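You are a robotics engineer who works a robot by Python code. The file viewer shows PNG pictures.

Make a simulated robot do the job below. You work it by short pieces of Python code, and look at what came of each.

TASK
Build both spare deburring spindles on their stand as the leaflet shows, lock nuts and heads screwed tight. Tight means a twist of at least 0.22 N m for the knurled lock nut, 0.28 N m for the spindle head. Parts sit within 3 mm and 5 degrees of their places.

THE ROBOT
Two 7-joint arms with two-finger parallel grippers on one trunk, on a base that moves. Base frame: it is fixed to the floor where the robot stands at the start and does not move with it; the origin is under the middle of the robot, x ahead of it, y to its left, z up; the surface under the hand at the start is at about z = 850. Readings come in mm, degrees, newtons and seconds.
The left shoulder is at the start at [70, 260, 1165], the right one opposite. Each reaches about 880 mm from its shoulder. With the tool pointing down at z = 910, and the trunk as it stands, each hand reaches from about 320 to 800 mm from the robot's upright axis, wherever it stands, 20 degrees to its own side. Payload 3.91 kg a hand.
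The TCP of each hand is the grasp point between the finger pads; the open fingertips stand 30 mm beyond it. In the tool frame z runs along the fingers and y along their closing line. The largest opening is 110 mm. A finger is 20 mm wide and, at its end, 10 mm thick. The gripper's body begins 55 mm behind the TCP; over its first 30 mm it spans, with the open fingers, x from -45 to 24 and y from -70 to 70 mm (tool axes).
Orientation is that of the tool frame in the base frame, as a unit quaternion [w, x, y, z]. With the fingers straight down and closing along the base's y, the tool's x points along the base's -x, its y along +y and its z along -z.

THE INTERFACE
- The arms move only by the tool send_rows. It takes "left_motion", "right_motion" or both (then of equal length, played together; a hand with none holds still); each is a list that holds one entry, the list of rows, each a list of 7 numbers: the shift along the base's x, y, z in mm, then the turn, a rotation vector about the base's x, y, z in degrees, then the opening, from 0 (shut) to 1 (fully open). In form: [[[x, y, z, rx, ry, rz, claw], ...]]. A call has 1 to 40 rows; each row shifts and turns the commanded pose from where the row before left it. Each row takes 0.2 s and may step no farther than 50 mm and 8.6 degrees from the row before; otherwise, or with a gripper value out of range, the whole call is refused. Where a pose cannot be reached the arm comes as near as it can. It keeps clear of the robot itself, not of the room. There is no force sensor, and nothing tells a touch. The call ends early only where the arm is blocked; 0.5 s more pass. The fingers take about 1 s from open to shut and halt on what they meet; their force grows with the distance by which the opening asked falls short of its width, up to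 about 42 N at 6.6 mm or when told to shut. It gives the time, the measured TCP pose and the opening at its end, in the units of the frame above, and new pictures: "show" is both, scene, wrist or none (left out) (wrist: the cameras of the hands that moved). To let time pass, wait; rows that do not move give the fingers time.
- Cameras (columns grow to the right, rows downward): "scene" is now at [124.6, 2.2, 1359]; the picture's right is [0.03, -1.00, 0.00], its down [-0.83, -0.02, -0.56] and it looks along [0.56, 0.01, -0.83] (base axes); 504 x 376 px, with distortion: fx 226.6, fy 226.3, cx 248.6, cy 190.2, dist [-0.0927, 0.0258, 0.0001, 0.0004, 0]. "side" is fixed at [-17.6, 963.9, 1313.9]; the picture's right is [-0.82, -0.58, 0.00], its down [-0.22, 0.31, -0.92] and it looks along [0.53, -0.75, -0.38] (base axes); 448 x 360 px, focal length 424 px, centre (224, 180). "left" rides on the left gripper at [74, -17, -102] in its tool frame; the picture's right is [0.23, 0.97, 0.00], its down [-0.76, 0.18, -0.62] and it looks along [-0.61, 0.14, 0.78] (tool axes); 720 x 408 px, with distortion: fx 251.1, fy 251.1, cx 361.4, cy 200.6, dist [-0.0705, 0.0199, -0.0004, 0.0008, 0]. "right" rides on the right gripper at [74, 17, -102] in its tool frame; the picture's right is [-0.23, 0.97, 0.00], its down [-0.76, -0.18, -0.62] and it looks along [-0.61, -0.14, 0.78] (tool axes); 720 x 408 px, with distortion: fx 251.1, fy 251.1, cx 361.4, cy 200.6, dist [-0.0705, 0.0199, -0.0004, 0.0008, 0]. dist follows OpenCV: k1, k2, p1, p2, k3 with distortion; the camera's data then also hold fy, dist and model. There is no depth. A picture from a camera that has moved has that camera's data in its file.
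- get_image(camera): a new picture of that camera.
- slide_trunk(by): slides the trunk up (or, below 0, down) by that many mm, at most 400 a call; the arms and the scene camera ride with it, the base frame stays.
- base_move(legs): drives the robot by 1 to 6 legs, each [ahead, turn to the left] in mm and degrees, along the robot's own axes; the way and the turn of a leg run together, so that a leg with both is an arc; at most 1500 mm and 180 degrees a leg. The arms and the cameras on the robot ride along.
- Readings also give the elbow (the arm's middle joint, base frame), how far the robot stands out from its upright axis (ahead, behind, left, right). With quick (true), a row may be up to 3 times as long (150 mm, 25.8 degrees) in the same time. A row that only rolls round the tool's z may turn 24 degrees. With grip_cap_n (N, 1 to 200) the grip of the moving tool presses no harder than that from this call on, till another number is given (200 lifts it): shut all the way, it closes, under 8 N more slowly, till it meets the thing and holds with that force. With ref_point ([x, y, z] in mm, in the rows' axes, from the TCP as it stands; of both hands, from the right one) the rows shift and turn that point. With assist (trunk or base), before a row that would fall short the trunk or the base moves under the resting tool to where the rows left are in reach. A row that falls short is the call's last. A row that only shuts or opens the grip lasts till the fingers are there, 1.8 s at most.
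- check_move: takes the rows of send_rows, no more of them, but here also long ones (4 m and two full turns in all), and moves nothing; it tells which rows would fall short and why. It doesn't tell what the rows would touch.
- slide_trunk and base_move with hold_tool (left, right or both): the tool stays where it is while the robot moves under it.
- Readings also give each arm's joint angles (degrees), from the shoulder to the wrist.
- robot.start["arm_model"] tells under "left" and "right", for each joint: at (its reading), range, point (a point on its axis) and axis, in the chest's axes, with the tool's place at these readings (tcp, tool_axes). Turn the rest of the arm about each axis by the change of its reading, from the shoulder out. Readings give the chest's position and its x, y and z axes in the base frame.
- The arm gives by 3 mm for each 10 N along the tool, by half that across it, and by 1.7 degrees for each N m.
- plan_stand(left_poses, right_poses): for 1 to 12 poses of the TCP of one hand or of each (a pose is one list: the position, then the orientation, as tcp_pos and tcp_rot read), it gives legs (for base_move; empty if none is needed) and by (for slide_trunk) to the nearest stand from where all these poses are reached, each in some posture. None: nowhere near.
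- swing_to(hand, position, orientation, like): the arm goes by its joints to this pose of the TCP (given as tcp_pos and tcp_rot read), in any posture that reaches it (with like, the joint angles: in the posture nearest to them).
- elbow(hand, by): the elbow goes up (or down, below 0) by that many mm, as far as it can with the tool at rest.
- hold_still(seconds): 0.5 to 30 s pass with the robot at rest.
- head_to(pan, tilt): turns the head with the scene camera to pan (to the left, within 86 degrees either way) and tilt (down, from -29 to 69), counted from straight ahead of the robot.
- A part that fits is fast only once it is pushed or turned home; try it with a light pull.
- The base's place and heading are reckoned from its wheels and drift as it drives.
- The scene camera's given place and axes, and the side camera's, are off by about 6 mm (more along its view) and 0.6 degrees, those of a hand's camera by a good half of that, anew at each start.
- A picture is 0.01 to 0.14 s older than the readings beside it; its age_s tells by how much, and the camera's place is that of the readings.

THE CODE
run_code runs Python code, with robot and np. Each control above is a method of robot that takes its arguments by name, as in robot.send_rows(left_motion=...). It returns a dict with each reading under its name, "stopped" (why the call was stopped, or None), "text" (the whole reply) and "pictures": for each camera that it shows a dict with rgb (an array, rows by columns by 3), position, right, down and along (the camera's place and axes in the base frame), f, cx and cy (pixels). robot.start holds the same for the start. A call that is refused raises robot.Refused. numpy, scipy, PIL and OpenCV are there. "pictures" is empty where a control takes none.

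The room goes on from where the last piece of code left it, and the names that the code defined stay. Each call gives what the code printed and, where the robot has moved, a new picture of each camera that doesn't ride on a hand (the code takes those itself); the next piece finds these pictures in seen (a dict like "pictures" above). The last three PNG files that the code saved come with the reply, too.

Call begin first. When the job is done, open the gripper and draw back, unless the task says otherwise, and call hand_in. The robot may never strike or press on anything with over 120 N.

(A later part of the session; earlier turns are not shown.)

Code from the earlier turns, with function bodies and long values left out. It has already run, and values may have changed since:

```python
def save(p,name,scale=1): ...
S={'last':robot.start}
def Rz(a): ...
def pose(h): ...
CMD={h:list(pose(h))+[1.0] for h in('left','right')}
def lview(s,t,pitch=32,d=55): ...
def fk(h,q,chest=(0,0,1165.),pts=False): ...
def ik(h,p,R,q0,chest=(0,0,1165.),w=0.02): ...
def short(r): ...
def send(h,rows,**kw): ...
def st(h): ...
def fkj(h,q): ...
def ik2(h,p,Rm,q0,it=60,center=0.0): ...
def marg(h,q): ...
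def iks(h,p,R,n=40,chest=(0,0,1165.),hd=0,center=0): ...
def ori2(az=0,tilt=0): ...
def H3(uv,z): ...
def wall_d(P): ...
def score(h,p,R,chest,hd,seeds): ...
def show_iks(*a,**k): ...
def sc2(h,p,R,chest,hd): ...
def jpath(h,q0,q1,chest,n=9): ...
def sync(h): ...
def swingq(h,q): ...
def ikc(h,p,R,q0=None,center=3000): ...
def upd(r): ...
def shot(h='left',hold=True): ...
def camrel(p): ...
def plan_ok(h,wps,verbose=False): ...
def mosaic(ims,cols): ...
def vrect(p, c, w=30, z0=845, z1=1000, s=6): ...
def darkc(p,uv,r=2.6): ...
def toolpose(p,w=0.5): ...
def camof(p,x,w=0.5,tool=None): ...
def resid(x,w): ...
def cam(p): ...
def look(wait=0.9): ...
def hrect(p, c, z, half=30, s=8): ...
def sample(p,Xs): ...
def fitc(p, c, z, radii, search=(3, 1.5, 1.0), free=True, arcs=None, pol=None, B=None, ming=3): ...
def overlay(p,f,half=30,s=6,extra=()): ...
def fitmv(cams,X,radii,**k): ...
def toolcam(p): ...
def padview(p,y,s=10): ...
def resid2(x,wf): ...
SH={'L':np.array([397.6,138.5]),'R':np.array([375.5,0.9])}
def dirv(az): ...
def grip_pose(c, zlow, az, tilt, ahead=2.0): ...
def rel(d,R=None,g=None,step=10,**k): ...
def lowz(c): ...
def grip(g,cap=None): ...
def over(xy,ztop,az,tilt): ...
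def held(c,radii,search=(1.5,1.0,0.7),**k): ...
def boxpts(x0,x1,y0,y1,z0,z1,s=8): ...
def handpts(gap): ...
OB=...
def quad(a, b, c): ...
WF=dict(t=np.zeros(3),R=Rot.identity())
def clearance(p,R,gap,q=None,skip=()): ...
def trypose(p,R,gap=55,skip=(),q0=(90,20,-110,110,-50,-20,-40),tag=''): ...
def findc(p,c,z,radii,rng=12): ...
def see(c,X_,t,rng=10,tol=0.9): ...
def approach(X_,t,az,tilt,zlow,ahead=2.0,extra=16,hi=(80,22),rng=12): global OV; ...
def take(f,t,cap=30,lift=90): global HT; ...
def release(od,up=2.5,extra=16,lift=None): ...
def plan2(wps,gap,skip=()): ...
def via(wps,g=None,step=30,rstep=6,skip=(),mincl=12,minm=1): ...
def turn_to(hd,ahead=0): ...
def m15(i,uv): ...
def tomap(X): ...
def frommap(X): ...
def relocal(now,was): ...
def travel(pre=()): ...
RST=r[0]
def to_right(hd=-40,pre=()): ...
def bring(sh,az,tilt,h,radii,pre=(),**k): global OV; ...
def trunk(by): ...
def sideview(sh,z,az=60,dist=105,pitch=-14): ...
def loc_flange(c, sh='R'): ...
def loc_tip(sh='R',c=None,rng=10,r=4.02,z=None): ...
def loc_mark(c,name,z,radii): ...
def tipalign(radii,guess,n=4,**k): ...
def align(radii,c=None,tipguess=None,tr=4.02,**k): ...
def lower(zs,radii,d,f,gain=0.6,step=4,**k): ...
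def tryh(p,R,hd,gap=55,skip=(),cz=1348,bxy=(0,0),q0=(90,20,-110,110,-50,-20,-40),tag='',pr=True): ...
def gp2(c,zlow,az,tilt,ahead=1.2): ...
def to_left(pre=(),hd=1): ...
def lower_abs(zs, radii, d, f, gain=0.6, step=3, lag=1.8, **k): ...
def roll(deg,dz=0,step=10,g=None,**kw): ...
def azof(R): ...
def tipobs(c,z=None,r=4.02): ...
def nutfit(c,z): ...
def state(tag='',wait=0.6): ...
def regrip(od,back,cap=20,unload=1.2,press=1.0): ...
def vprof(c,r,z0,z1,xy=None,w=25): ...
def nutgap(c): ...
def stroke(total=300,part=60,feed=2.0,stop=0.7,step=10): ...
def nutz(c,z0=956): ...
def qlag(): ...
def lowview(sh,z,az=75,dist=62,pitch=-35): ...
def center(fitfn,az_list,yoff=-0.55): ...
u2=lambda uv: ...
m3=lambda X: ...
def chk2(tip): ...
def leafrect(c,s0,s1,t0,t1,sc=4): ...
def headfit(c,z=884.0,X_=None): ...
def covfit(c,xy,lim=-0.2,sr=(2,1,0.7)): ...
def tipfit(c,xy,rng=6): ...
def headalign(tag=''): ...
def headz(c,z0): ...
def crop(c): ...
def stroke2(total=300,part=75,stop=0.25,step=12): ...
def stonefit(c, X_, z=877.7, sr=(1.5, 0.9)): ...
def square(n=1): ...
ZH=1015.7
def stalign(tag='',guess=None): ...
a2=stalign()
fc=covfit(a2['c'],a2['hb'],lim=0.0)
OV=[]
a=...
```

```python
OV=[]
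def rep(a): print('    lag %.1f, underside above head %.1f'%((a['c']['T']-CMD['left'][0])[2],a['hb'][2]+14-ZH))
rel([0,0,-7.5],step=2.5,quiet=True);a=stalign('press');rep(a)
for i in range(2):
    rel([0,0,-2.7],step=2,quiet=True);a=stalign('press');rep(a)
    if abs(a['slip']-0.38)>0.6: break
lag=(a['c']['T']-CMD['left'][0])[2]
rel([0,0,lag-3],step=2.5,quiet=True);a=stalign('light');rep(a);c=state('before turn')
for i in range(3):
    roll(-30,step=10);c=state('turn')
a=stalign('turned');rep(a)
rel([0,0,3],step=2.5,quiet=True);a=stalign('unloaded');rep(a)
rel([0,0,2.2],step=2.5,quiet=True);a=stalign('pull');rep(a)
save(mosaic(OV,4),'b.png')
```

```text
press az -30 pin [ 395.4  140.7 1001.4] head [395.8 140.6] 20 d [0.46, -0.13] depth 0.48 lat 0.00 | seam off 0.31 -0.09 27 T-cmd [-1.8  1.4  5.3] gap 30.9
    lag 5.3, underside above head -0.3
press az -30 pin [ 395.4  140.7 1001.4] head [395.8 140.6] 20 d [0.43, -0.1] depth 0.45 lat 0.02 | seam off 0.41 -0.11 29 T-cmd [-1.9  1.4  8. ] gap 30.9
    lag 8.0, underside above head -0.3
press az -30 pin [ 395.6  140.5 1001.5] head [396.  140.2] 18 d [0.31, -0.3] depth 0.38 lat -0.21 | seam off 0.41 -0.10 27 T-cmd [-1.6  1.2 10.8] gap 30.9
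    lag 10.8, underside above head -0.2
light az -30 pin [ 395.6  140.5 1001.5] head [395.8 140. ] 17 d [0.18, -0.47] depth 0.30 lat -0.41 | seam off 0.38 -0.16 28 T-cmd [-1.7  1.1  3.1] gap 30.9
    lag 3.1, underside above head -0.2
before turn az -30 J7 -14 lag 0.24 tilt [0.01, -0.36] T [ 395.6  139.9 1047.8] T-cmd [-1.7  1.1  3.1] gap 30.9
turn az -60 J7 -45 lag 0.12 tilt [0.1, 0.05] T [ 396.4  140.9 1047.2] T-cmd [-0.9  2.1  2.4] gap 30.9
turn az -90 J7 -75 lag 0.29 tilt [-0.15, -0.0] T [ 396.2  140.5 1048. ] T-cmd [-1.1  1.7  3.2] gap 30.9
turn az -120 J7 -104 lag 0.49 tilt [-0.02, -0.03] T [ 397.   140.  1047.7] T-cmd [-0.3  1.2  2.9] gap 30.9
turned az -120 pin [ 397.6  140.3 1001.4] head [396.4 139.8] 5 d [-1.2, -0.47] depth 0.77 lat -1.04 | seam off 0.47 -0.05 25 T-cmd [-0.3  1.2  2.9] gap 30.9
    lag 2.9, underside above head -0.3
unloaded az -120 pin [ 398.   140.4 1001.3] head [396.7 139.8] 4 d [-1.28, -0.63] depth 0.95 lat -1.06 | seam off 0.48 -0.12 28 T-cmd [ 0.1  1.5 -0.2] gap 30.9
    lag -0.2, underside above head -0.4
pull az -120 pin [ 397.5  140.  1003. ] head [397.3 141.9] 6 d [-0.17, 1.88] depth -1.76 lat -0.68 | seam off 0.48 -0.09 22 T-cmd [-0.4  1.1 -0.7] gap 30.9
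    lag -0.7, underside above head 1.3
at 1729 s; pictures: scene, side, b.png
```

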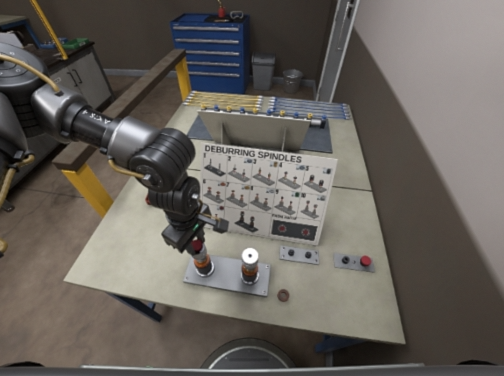

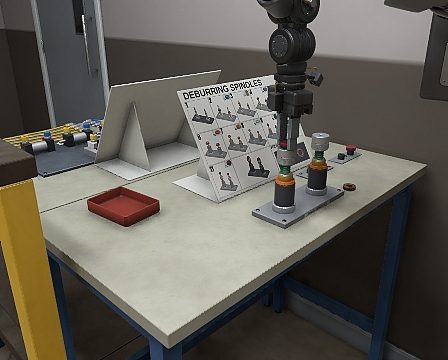

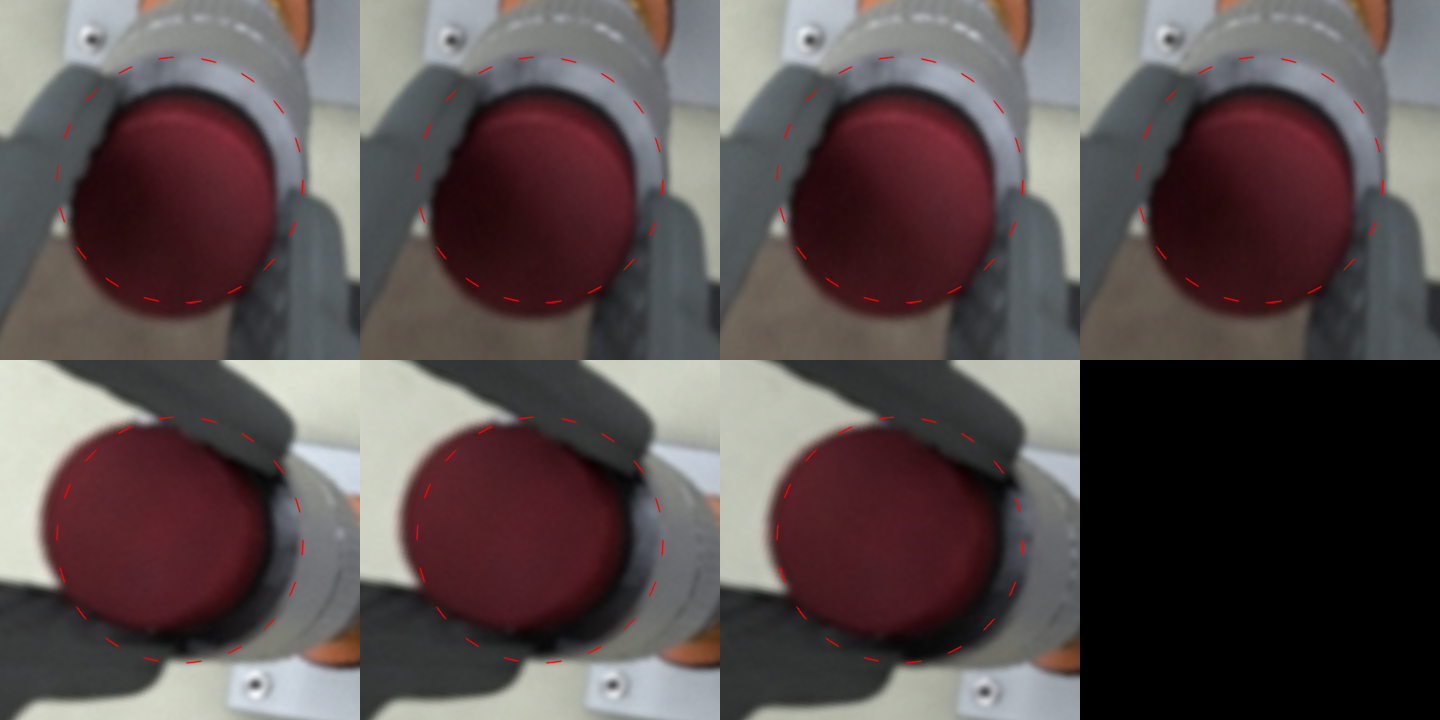

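```python
rel([0,0,-4],step=2,quiet=True);a=stalign('seat');rep(a)
rel([0,0,1.0],quiet=True);grip(50/110);CMD['left'][0]=pose('left')[0].copy()
rel([0,0,20],step=6,quiet=True);rel([0,0,35],step=20,quiet=True)
OB['hdL'][3]=1027
roll(180,step=20)
pl_,Rl=lowview('L',1010,az=60,dist=62,pitch=-48)
via([(np.array([pl_[0],pl_[1],1105.]),ori2(60,-10)),(pl_+[0,0,60],Rl),(pl_,Rl)],g=1.0)
c=look();save(c,'a.png',2);LV=c
save(np.hstack([vrect(c,frommap(SH['L']),35,935,1035,8),vrect(c,frommap(SH['R']),35,935,1035,8)]),'b.png');print(c['position'])
```

```text
seat az -120 pin [ 397.3  140.9 1001.7] head [394.8 138.7] 8 d [-2.5, -2.13] depth 2.73 lat -1.83 | seam off 0.51 -0.23 24 T-cmd [-0.6  1.8  2. ] gap 30.9
    lag 2.0, underside above head -0.0
gap 49.8
path 16.1 (42, 'hdL')
left t 1739.8 p [ 427.   194.1 1008.2] err [-0.7 -0.5 -1.8] [ 0.5 -0.2 -0.1] gap 110.1 J [  85   44 -114  100  -42   35   30] elb [ 356  507 1313] cz 1349.0
[ 473.2  312.2 1024.4]
at 1741 s; pictures: scene, side, a.png, b.png
```

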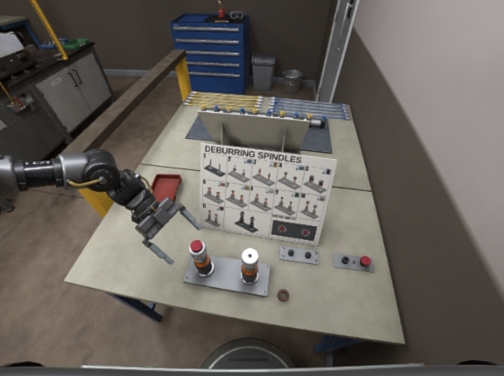

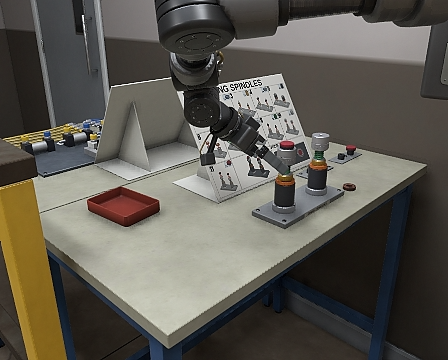

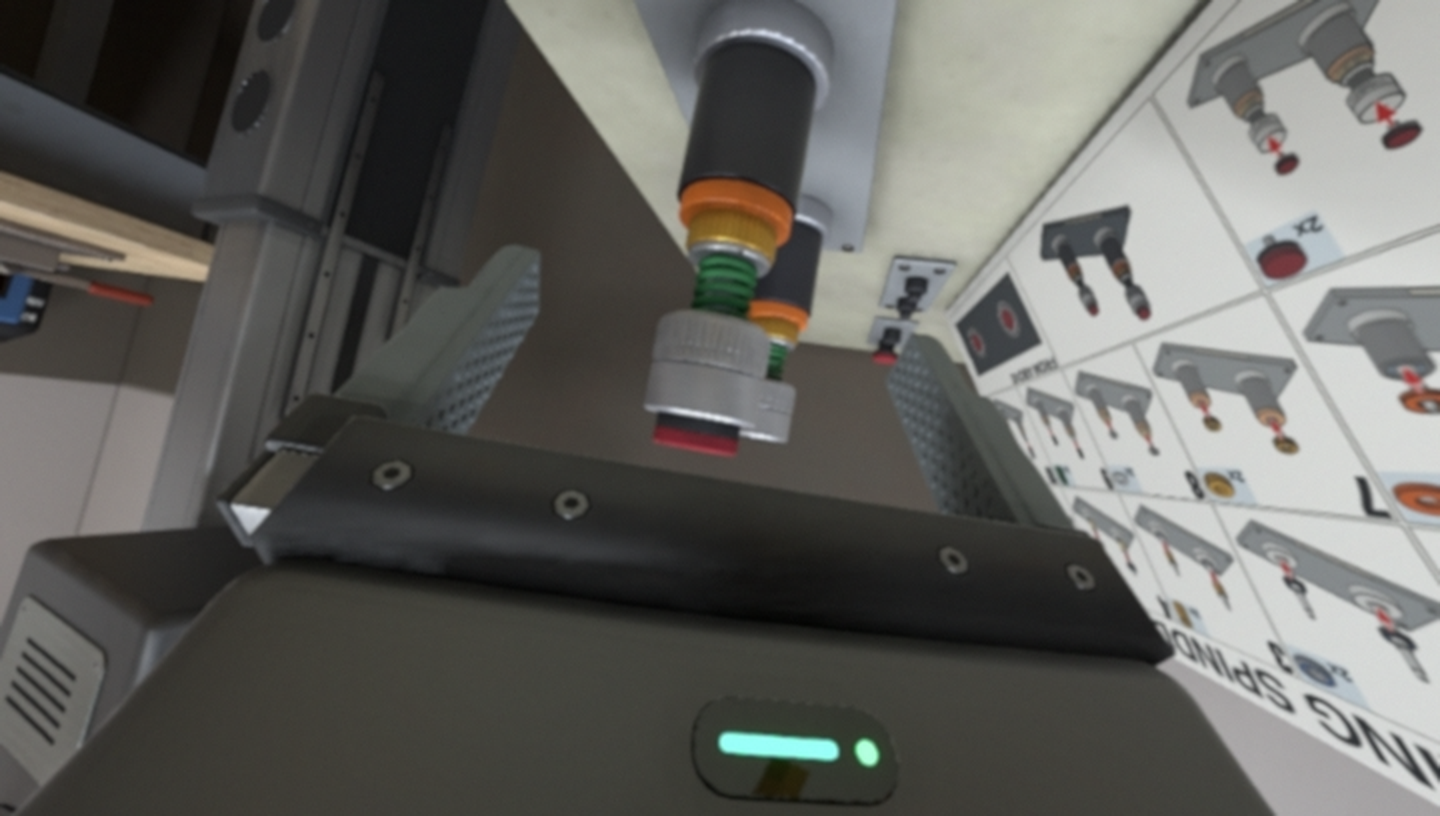

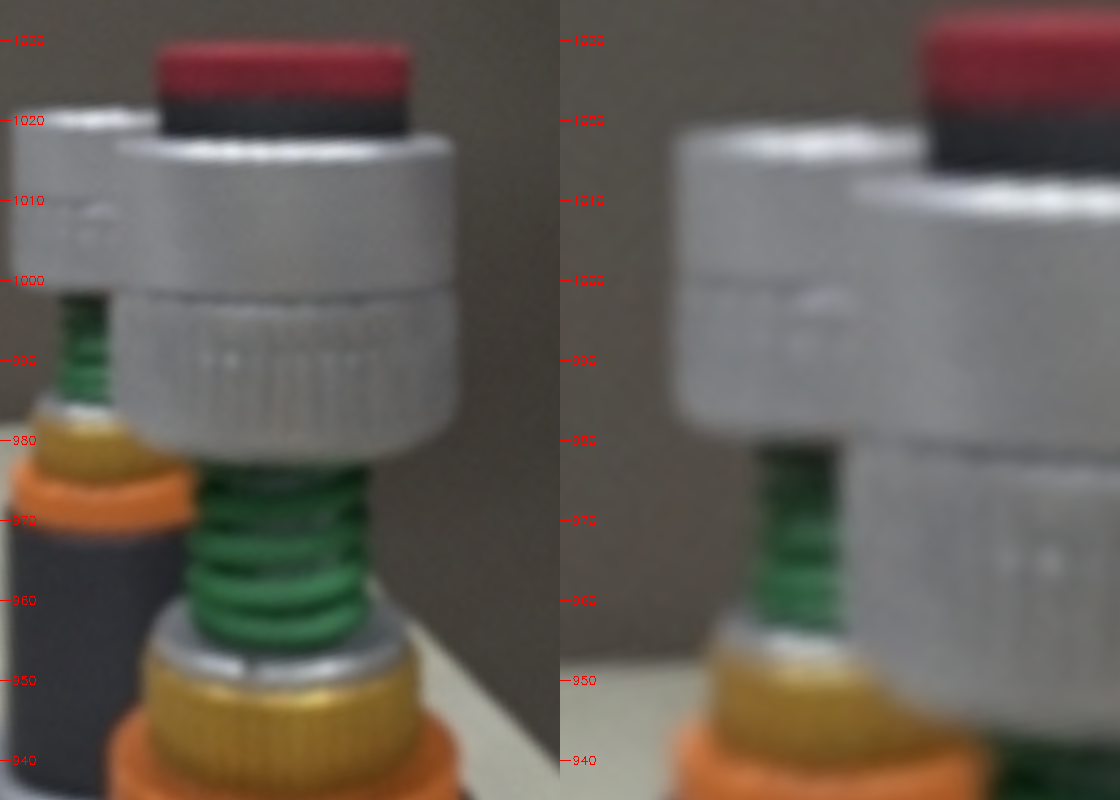

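```python
via([(pl_+[0,10,100],Rl),(np.array([430,100,1115.]),ori2(90,0))],g=50/110)
turn_to(-47);CMD['left'][0]=pose('left')[0].copy()
WF['R']=Rz(-1.35);WF['t']=np.zeros(3)
xs=frommap(OB['st2'])
via([(np.array([xs[0],xs[1]+30,1000.]),ori2(80,0))])
c=look();loc_mark(c,'st2',877.7,[RST]);xs=frommap(OB['st2'])
via([(np.array([xs[0],xs[1],960.]),ori2(80,0))],step=15)
c=square()
OV=[]
f=stonefit(c,np.r_[xs,877.7],sr=(3,1.5,0.9))
rel(np.r_[f['m'][:2],920]-c['T'],step=10,quiet=True);c=look();f=stonefit(c,f['m'])
rel(np.r_[f['m'][:2]+c['R'].apply([0.6,0.5,0])[:2],899.7]-c['T'],step=6,quiet=True);c=look();f=stonefit(c,f['m'])
save(np.hstack(OV),'b.png');save(c,'a.png',2)
```

```text
path 22.7 (42, 'hdL')
left t 1744.0 p [ 430.2   99.6 1113.8] err [ 0.2 -0.4 -1.2] [0.2 0.1 0.1] gap 49.8 J [ 109   13 -110  119  -68    9  104] elb [ 426  321 1463] cz 1349.1
base [ 3.5 -3.   0.4] -> [  0.   -0.3 -45.5] None [] [495.0, 284.0, 390.0, 324.0]
left t 1747.8 p [ 370.4 -241.9 1115. ] err [-0.4 -7.  -0. ] [ 0.3 -0.1 -0.1] gap 49.8 J [ 109   13 -109  118  -68    9  104] elb [ 526  -84 1463] cz 1349.2
path 21.4 (69, 'wall')
left t 1749.5 p [ 425.  -332.3  999.6] err [-0.4  0.6 -0.4] [0.6 0.  0. ] gap 49.8 J [  94    5 -117   85  -64    7  116] elb [ 505 -136 1362] cz 1349.9
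st2 [ 423.4 -364.3  877.7] 0.54 41
frame -1.11 deg [ 0.5 -0.4  0. ]
path 19.9 (39, 'wall')
left t 1751.8 p [ 424.3 -363.9  960.6] err [0.9 0.4 0.6] [ 0.5  0.1 -0.1] gap 49.8 J [  89   -1 -119   72  -62    8  110] elb [ 479 -162 1332] cz 1349.3
tilt [0.4 0. ] less bias [ 0.4 -0.3]
tilt now [0.1 0.4]
   stone [ 423.6 -364.1  877.7] 38 seam [ 423.8 -364.2] 32 in tool [-0.72, 0.14, 81.76] gap 49.8 T-cmd [ 0.9  0.7 -0.5]
   stone [ 423.9 -365.3  877.7] 37 seam [ 423.9 -365.1] 34 in tool [-0.63, -0.01, 42.67] gap 49.8 T-cmd [ 1.4  0.3 -0.2]
   stone [ 424.2 -363.7  877.7] 38 seam [ 424.4 -363.6] 33 in tool [-0.29, -0.34, 20.99] gap 49.8 T-cmd [ 1.8  1.5 -1.2]
at 1758 s; pictures: scene, side, b.png, a.png
```

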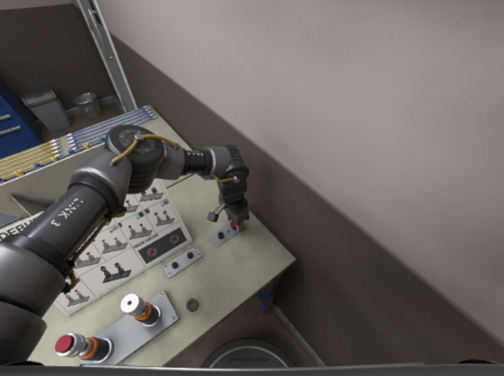

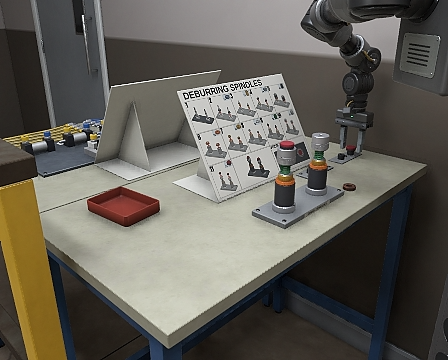

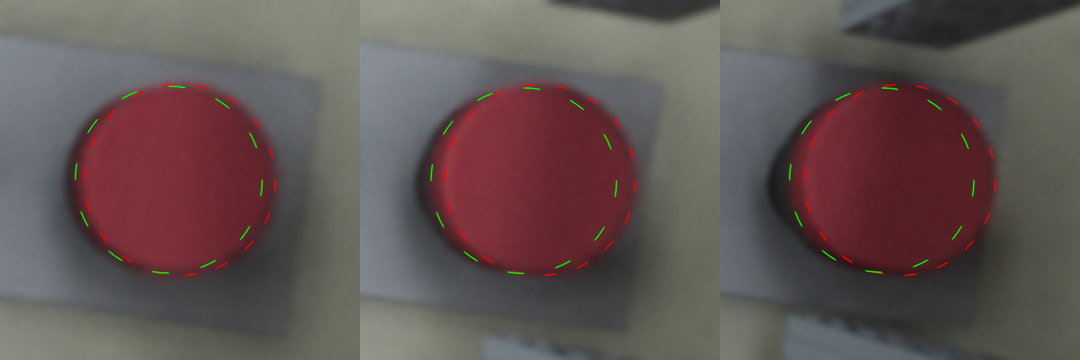

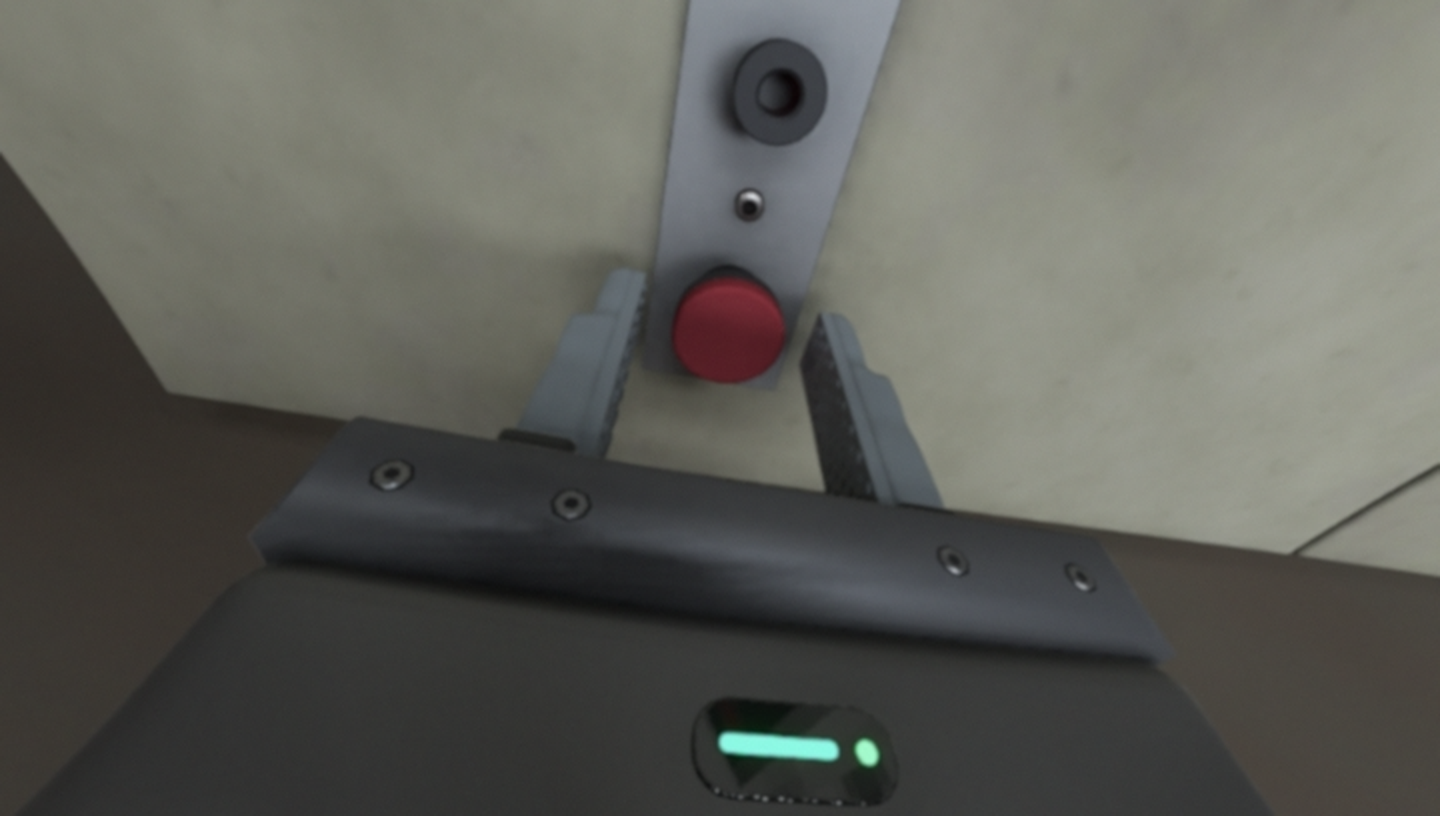

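```python
rel([0,0,1.0],quiet=True);grip(37/110);grip(0,30);c=look(0.5);f=stonefit(c,f['m']);HT=f['h'].copy();RH=c['R']
assert abs(c['gap']-31)<2.5
rel([0,0,6],step=2,quiet=True);rel([0,0,20],step=4,quiet=True);rel([0,0,40],step=15,quiet=True);c=look();Xp=c['T']+c['R'].apply(HT);f=stonefit(c,Xp,Xp[2])
assert abs(c['gap']-31)<2.5 and np.linalg.norm(f['h']-HT)<1
OB['st2'][3]=868
via([(np.array([CMD['left'][0][0],CMD['left'][0][1]+20,1040.]),ori2(80,0)),(np.array([375,-235,1120.]),ori2(45,0))])
turn_to(1.0);CMD['left'][0]=pose('left')[0].copy();WF['R']=Rz(-0.2);WF['t']=np.zeros(3)
xy=frommap(SH['R'])
via([(np.array([*(xy-dirv(20)[:2]*30),1115.]),ori2(20,0)),(np.array([*(xy-dirv(20)[:2]*30),1085.]),ori2(20,0))],step=20)
c=square();save(c,'a.png',2)
OV=[];X1,s_=findc(c,xy,ZH,[4.9,20.4],10);print(X1,s_);f1=headfit(c,ZH,X1);save(OV[-1],'b.png')
```

```text
gap 37.0
gap 30.7
   stone [ 422.9 -365.2  877.7] 28 seam [ 423.3 -364.8] 28 in tool [-1.32, -0.27, 22.47] gap 30.7 T-cmd [ 0.8  1.2 -0.7]
   stone [ 424.1 -365.3  943.2] 35 seam [ 424.  -365.1] 28 in tool [-1.14, -0.22, 22.47] gap 30.7 T-cmd [ 1.6  0.8 -1.2]
path 19.7 (45, 'wall')
left t 1767.8 p [ 376.3 -234.6 1118.9] err [ 1.3  0.4 -1.1] [0.2 0.4 0. ] gap 30.7 J [ 109   15 -109  120  -69   10  104] elb [ 534  -73 1461] cz 1348.8
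base [  0.   -0.3 -45.5] -> [ 0.3 -0.8 -0.7] None [] [493.0, 284.0, 402.0, 324.0]
left t 1771.8 p [ 432.1  100.3 1117.7] err [ 0.3  3.4 -2.3] [-0.2  0.5  0.3] gap 30.7 J [ 109   15 -109  120  -69   10  104] elb [ 431  326 1460] cz 1348.9
path 15.7 (38, 'hdR')
left t 1775.8 p [ 345.7   -5.9 1086.1] err [-1.6  2.1  1.1] [0.4 0.5 0.5] gap 30.7 J [ 106   -5 -107  121  -66    5   56] elb [ 435  193 1442] cz 1347.4
tilt [0.3 0.5] less bias [0.  0.4]
tilt now [ 0.4 -0.1]
[ 374.4    1.1 1015.7] 0.85964966
   head [ 374.3    0.9 1015.7] d [ 9.9 40.7] n 130 in tool [28.39, 3.84, 69.58] gap 30.7
at 1778 s; pictures: scene, side, a.png, b.png
```

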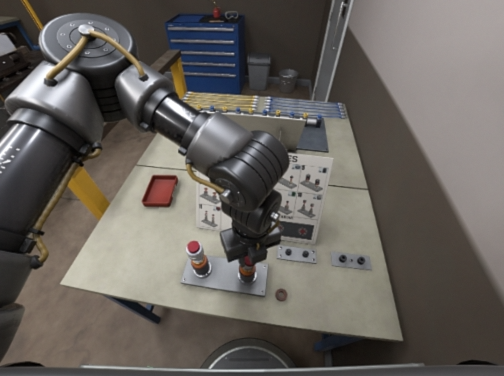

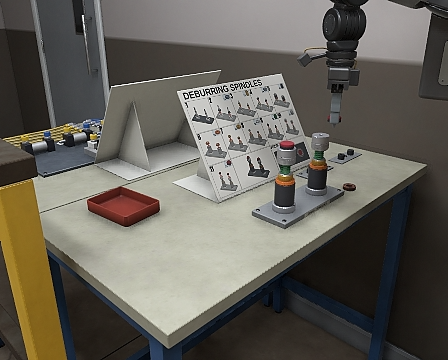

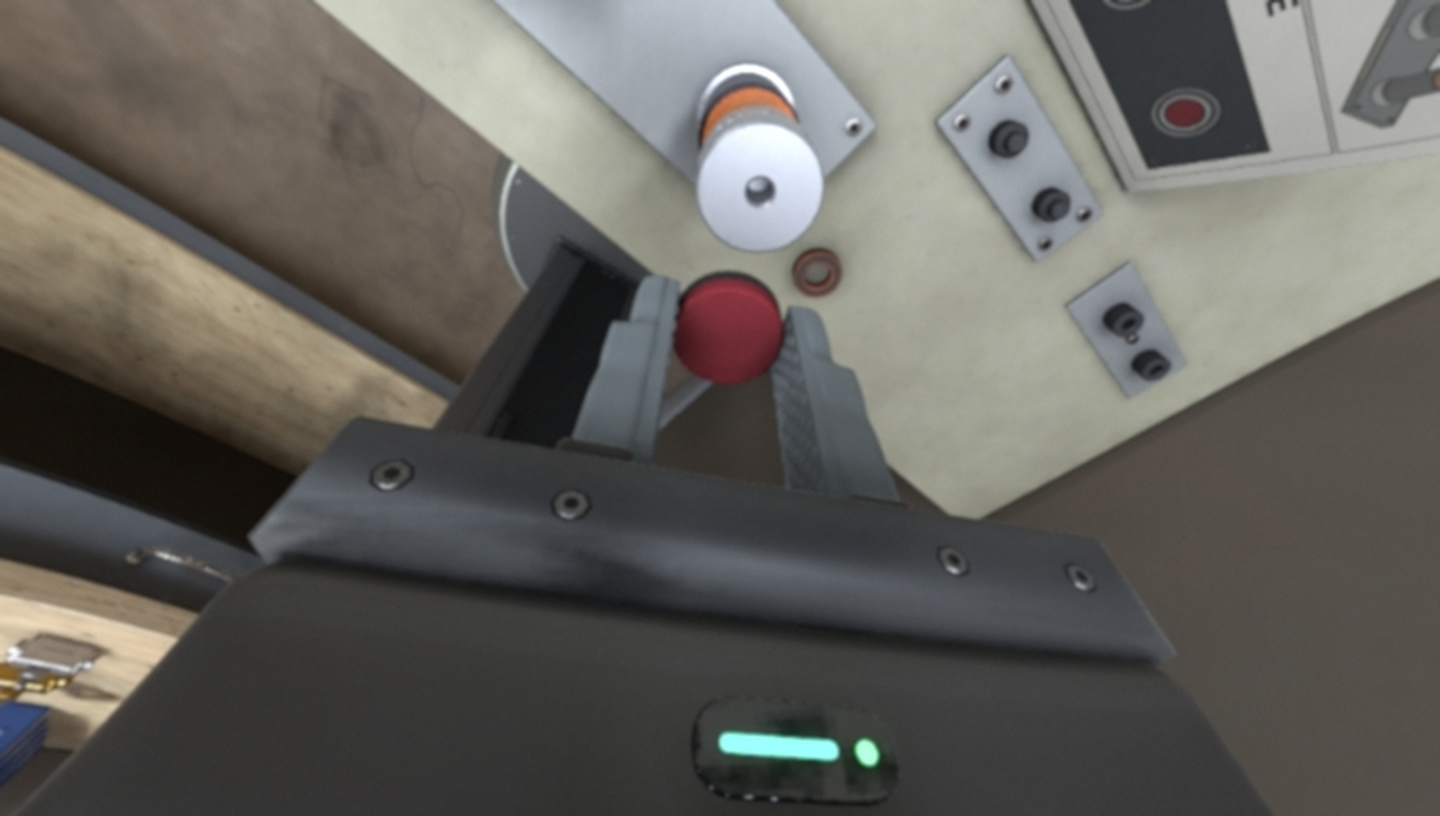

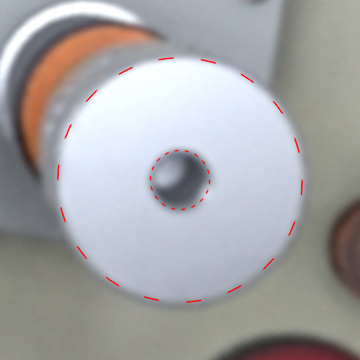

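```python
relocal(f1['c'],SH['R'])
HT=np.array([-1.1,-0.25,22.4]);HP=HT+np.array([0,0,24.])
hb=c['T']+c['R'].apply(HP);rel(np.r_[f1['c'][:2],ZH+5]-hb,step=8,quiet=True)
def st2(tag=''):
    a=stalign(tag);fc=covfit(a['c'],a['hb'],lim=0.0);a['dc']=fc['c'][:2]-a['hb'][:2];print('    by cover',np.round(a['dc'],2).tolist(),fc['n']);rep(a);return a
OV=[];a1=st2();roll(-50,step=15);a2=st2()
save(mosaic(OV,2),'b.png');save(a2['c'],'a.png',2)
```

```text
frame 0.00 deg [1.2 0.  0. ]
 az 20 pin [ 374.8   -0.3 1020.8] head [374.7   1.2] 18 d [-0.18, 1.54] depth 0.71 lat 1.37 | seam off 0.08 -0.11 27 T-cmd [-0.5  1.1  0.3] gap 30.7
    by cover [-0.48, 0.57] 32
    lag 0.3, underside above head 19.1
 az -30 pin [ 373.7    0.7 1021.8] head [372.8   0.5] 22 d [-0.91, -0.14] depth -0.83 lat -0.39 | seam off 0.09 0.04 27 T-cmd [-2.1  1.1  1.3] gap 30.7
    by cover [-0.41, -0.44] 31
    lag 1.3, underside above head 20.1
at 1783 s; pictures: scene, side, b.png, a.png
```

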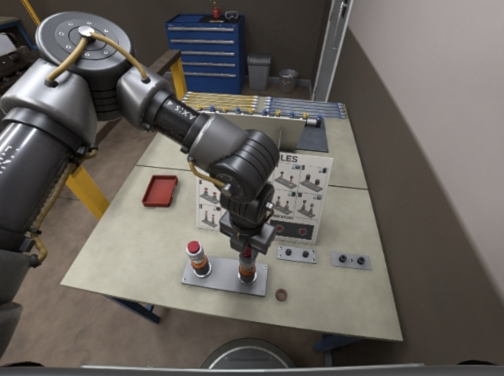

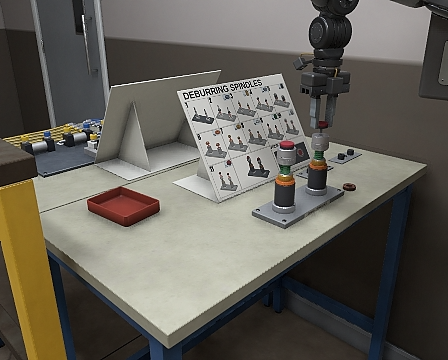

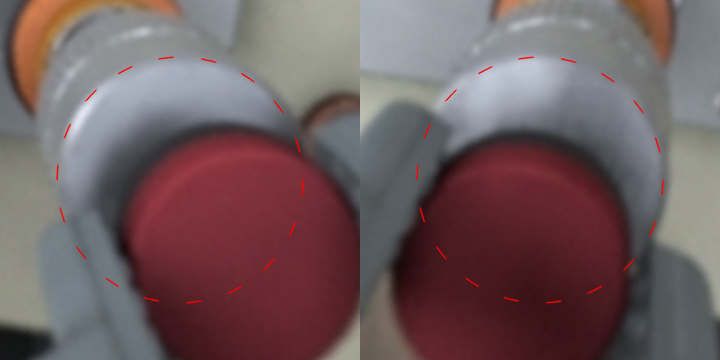

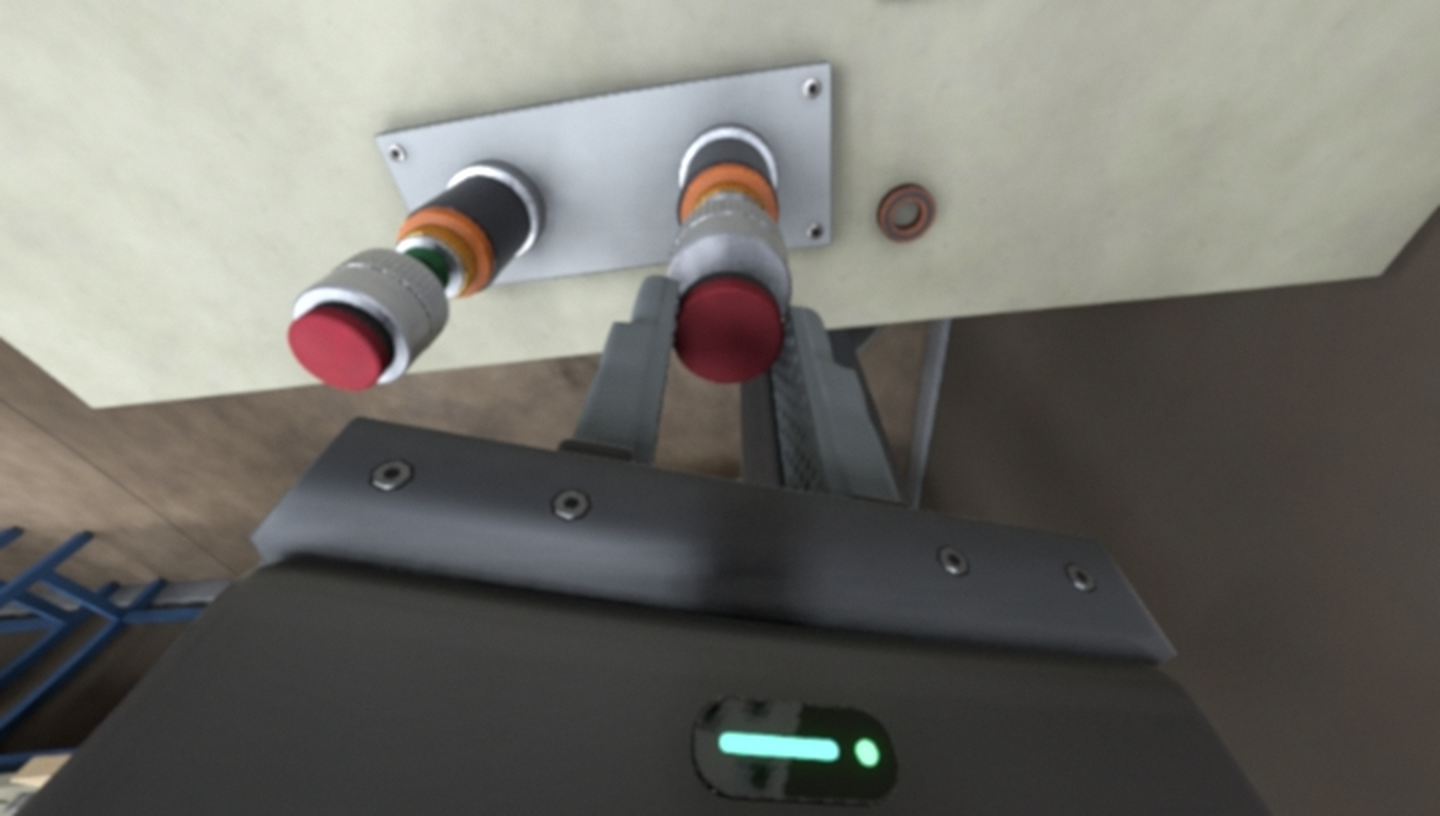

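```python
OV=[]
rel([-0.7,-0.1,-4.5],step=2.5,quiet=True);a=st2()
for i in range(9):
    dm=(a['d']+a['dc'])/2 if a['n']>12 else a['dc']
    dd=0.5*dm if np.linalg.norm(dm)>0.6 else np.zeros(2)
    rel([*dd,-2.5],step=2.5,quiet=True);a=st2()
    lag=(a['c']['T']-CMD['left'][0])[2]
    if lag>3.2 or abs(a['slip']-0.1)>0.6: print('stop',lag);break
save(mosaic(OV,5),'b.png')
```

```text
az -30 pin [ 374.1    0.6 1016.2] head [374.1   1.4] 19 d [0.08, 0.73] depth -0.13 lat 0.72 | seam off 0.12 -0.02 27 T-cmd [-1.   1.1  0.2] gap 30.7
    by cover [0.33, 0.29] 31
    lag 0.2, underside above head 14.5
 az -30 pin [ 375.     0.4 1015.2] head [374.8   0.9] 21 d [-0.19, 0.43] depth -0.30 lat 0.36 | seam off 0.11 0.07 28 T-cmd [-0.1  0.9  1.7] gap 30.7
    by cover [0.33, -0.02] 32
    lag 1.7, underside above head 13.5
 az -30 pin [ 373.3    0.5 1011.2] head [373.6   0.5] 22 d [0.32, 0.0] depth 0.30 lat 0.09 | seam off 0.08 -0.09 26 T-cmd [-1.8  1.   0.2] gap 30.7
    by cover [0.77, -0.48] 35
    lag 0.2, underside above head 9.5
 az -30 pin [ 373.9    0.6 1009.7] head [374.1   1. ] 22 d [0.19, 0.46] depth 0.05 lat 0.49 | seam off 0.07 0.04 26 T-cmd [-1.1  1.   1.2] gap 30.7
    by cover [0.69, -0.28] 34
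    lag 1.2, underside above head 8.0
 az -30 pin [ 374.6    1.  1006.9] head [374.9   1.2] 18 d [0.28, 0.13] depth 0.23 lat 0.20 | seam off 0.15 0.03 27 T-cmd [-0.5  1.4  0.9] gap 30.7
    by cover [0.84, -0.22] 32
    lag 0.9, underside above head 5.2
 az -30 pin [ 373.8    0.8 1004.9] head [374.1   1.1] 20 d [0.21, 0.3] depth 0.11 lat 0.34 | seam off 0.10 0.06 28 T-cmd [-1.2  1.2  1.4] gap 30.7
    by cover [0.73, -0.17] 32
    lag 1.4, underside above head 3.2
 az -30 pin [ 373.3    0.7 1002.4] head [373.4   0.9] 17 d [0.04, 0.21] depth -0.02 lat 0.21 | seam off 0.11 -0.01 26 T-cmd [-1.7  1.1  1.3] gap 30.7
    by cover [0.59, -0.25] 29
    lag 1.3, underside above head 0.7
 az -30 pin [ 373.9    1.  1001.3] head [374.2   1.2] 16 d [0.3, 0.23] depth 0.23 lat 0.31 | seam off 0.18 0.05 27 T-cmd [-1.2  1.5  2.8] gap 30.7
    by cover [0.79, -0.33] 32
    lag 2.8, underside above head -0.4
 az -30 pin [ 374.     0.5 1001.7] head [374.1   0.9] 19 d [0.14, 0.3] depth 0.05 lat 0.33 | seam off 0.12 -0.01 27 T-cmd [-1.1  1.2  5.7] gap 30.7
    by cover [0.83, -0.22] 31
    lag 5.7, underside above head -0.0
stop 5.696470586931127
at 1796 s; pictures: scene, side, b.png
```

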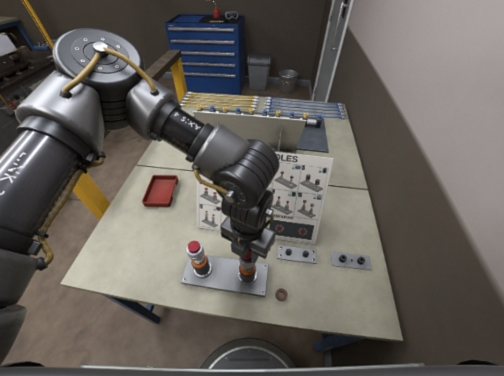

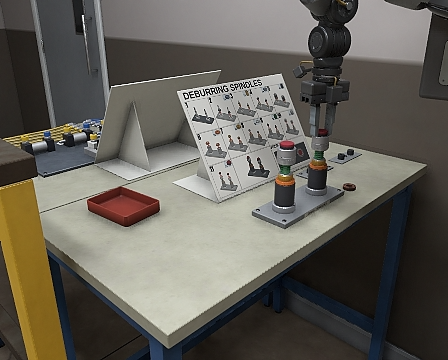

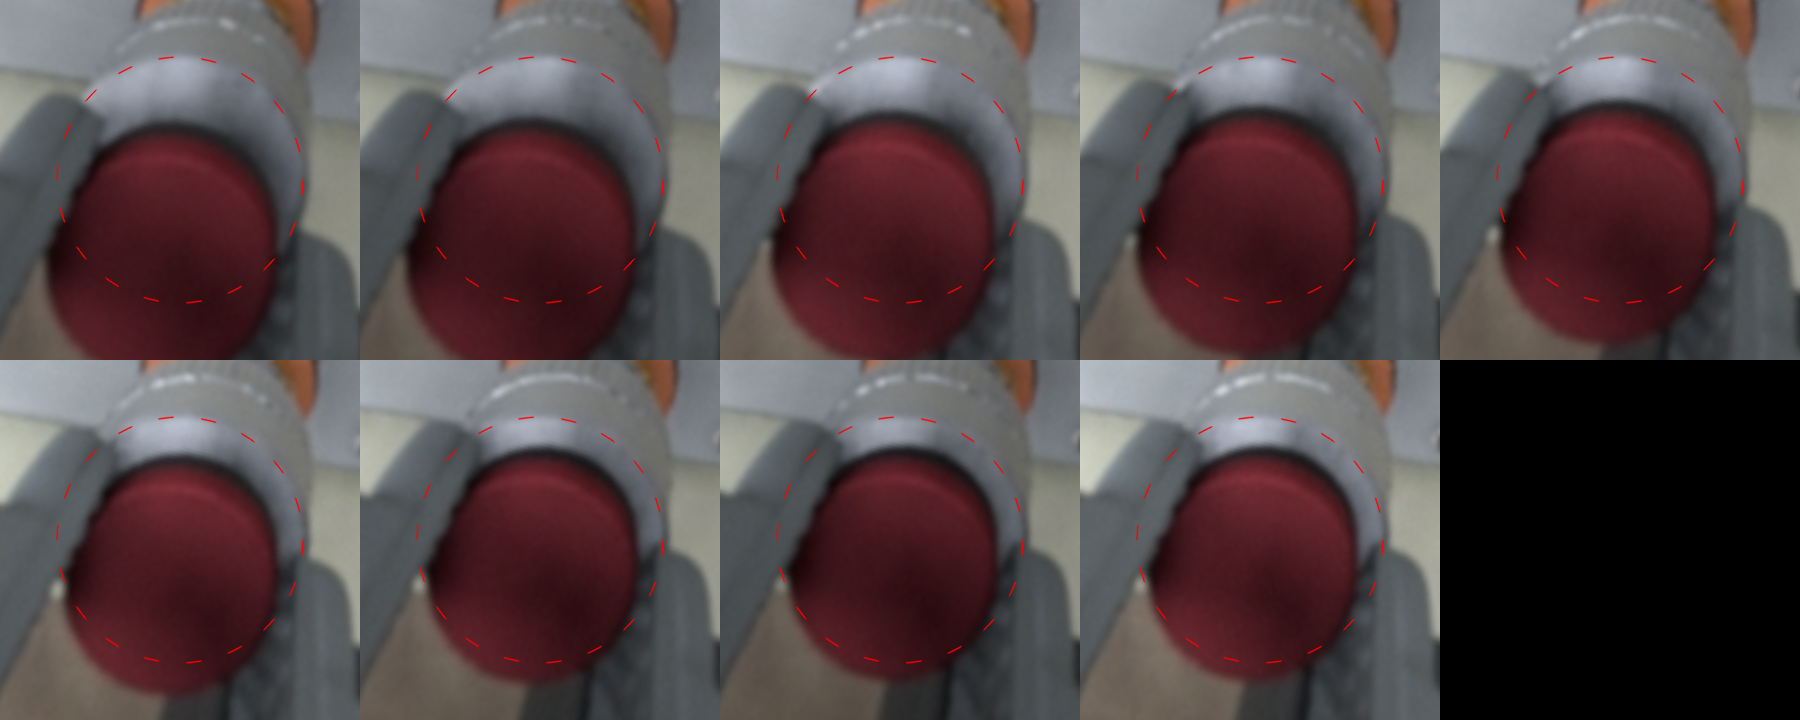

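```python
rel([0,0,4.0],step=2.5,quiet=True);grip(50/110);CMD['left'][0]=pose('left')[0].copy()
rel([0,0,20],step=6,quiet=True);rel([0,0,45],step=20,quiet=True)
OB['hdR'][3]=1028
mid=(frommap(SH['L'])+frommap(SH['R']))/2
best=[]
for az in(30,40,50):
    pl_=np.r_[frommap(SH['L'])+dirv(az+25)[:2]*75,1010];Rl=ori2(az,-48)
    trypose(pl_,Rl,110,q0=(85,44,-114,100,-42,35,30),tag=str(az))
az=40;pl_=np.r_[frommap(SH['L'])+dirv(az+10)[:2]*70,1012];Rl=ori2(az,-46)
via([(np.array([420,100,1120.]),ori2(20,0)),(np.array([pl_[0],pl_[1],1110.]),ori2(az,-10)),(pl_+[0,0,60],Rl),(pl_,Rl)],g=1.0,mincl=20)
c=look();save(c,'a.png',2);LV=c
save(np.hstack([vrect(c,frommap(SH['L']),40,850,1040,5),vrect(c,frommap(SH['R']),40,850,1040,5)]),'b.png');print(c['position'])
```

```text
gap 49.9
30 [ 439.  200. 1010.] marg 24 [  91   28 -123   84  -60   52   -3] [(23, 'hdL'), (37, 'sgL'), (37, 'shL')]
40 [ 428.  206. 1010.] marg 28 [  88   37 -117   91  -56   46    8] [(23, 'hdL'), (37, 'sgL'), (37, 'shL')]
50 [ 416.  211. 1010.] marg 31 [  84   44 -111   99  -53   39   18] [(23, 'hdL'), (37, 'sgL'), (37, 'shL')]
path 21.2 (37, 'hdL')
left t 1804.9 p [ 441.8  191.4 1012.1] err [ 0.4 -0.7  0.1] [ 0.2  0.4 -0.3] gap 110.1 J [  92   33 -122   90  -51   47   12] elb [ 408  439 1343] cz 1349.3
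[ 526.1  283.7 1031. ]
at 1806 s; pictures: scene, side, a.png, b.png
```

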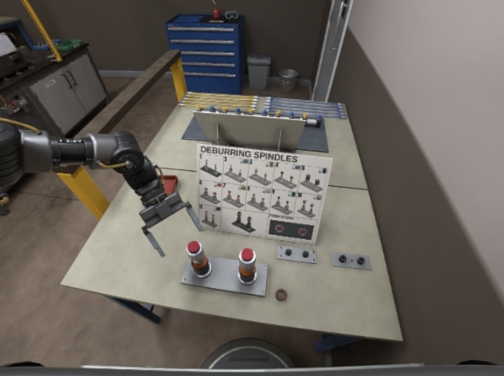

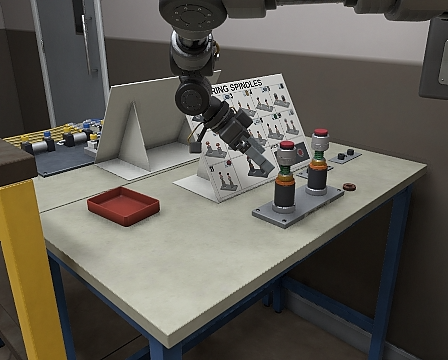

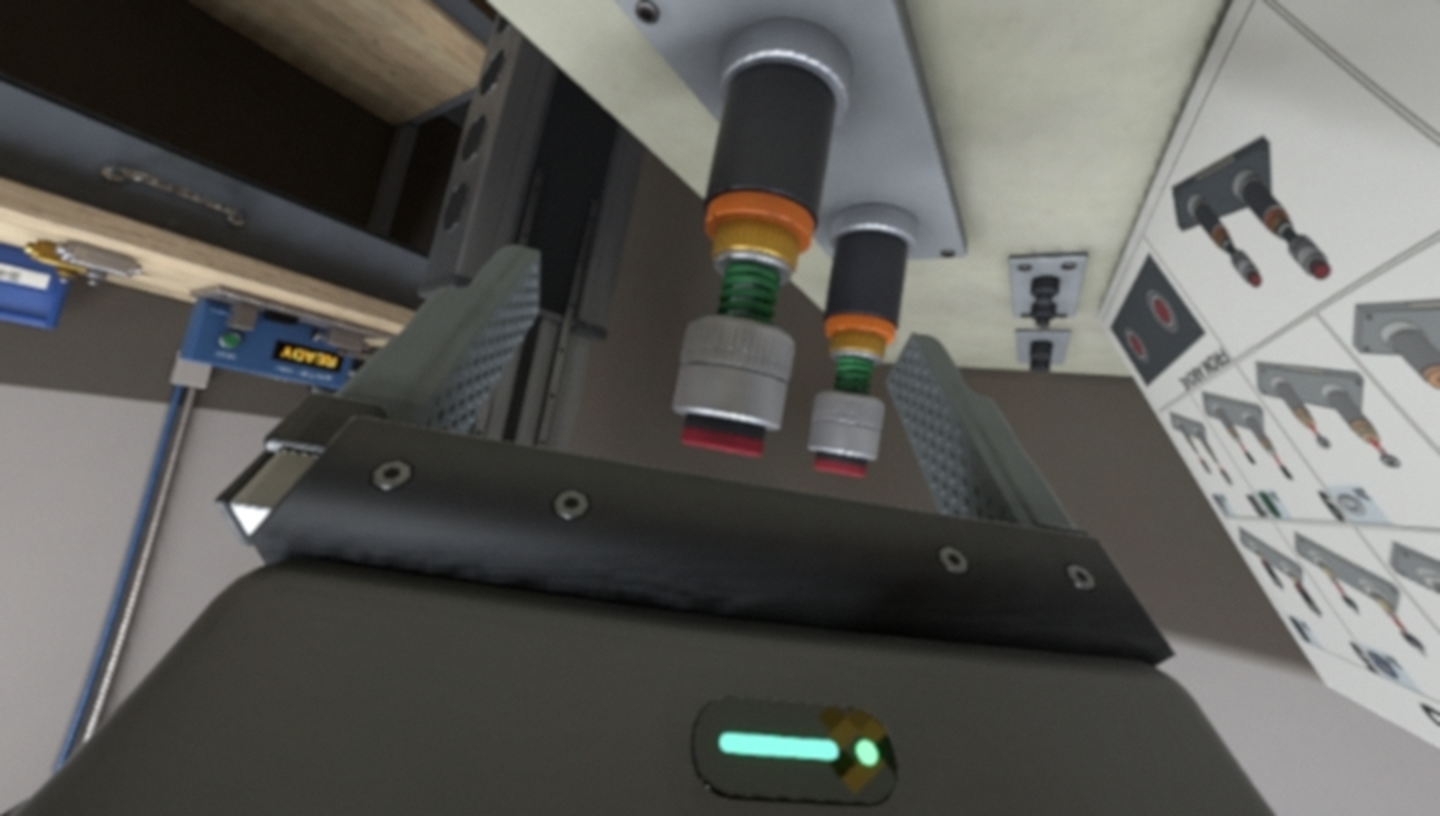

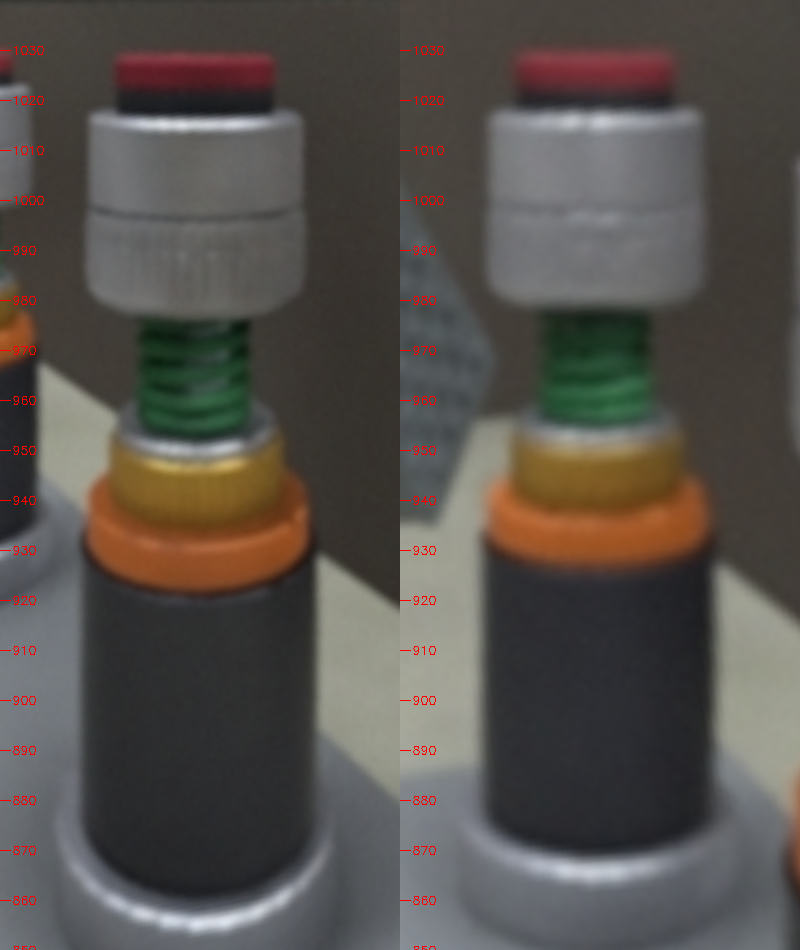

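```python
via([(pl_+[10,30,90],Rl),(np.array([450,380,1130.]),ori2(-10,15))],g=1.0,mincl=20)
upd(robot.hold_still(seconds=3))
print(S['last']['left_finger_gap'],S['last'].get('right_finger_gap'))
save(robot.get_image(camera='scene')['pictures']['scene'],'a.png',2.5);save(robot.get_image(camera='side')['pictures']['side'],'b.png',2.5)
```

```text
path 8.1 (39, 'hdL')
left t 1809.8 p [ 449.9  378.8 1131.9] err [-0.1 -1.2  1.9] [ 0.4 -0.4  0.5] gap 110.1 J [ 122   62 -124  130  -68   -5  -35] elb [ 254  582 1439] cz 1348.8
110.1 110.0
at 1813 s; pictures: scene, side, a.png, b.png
```

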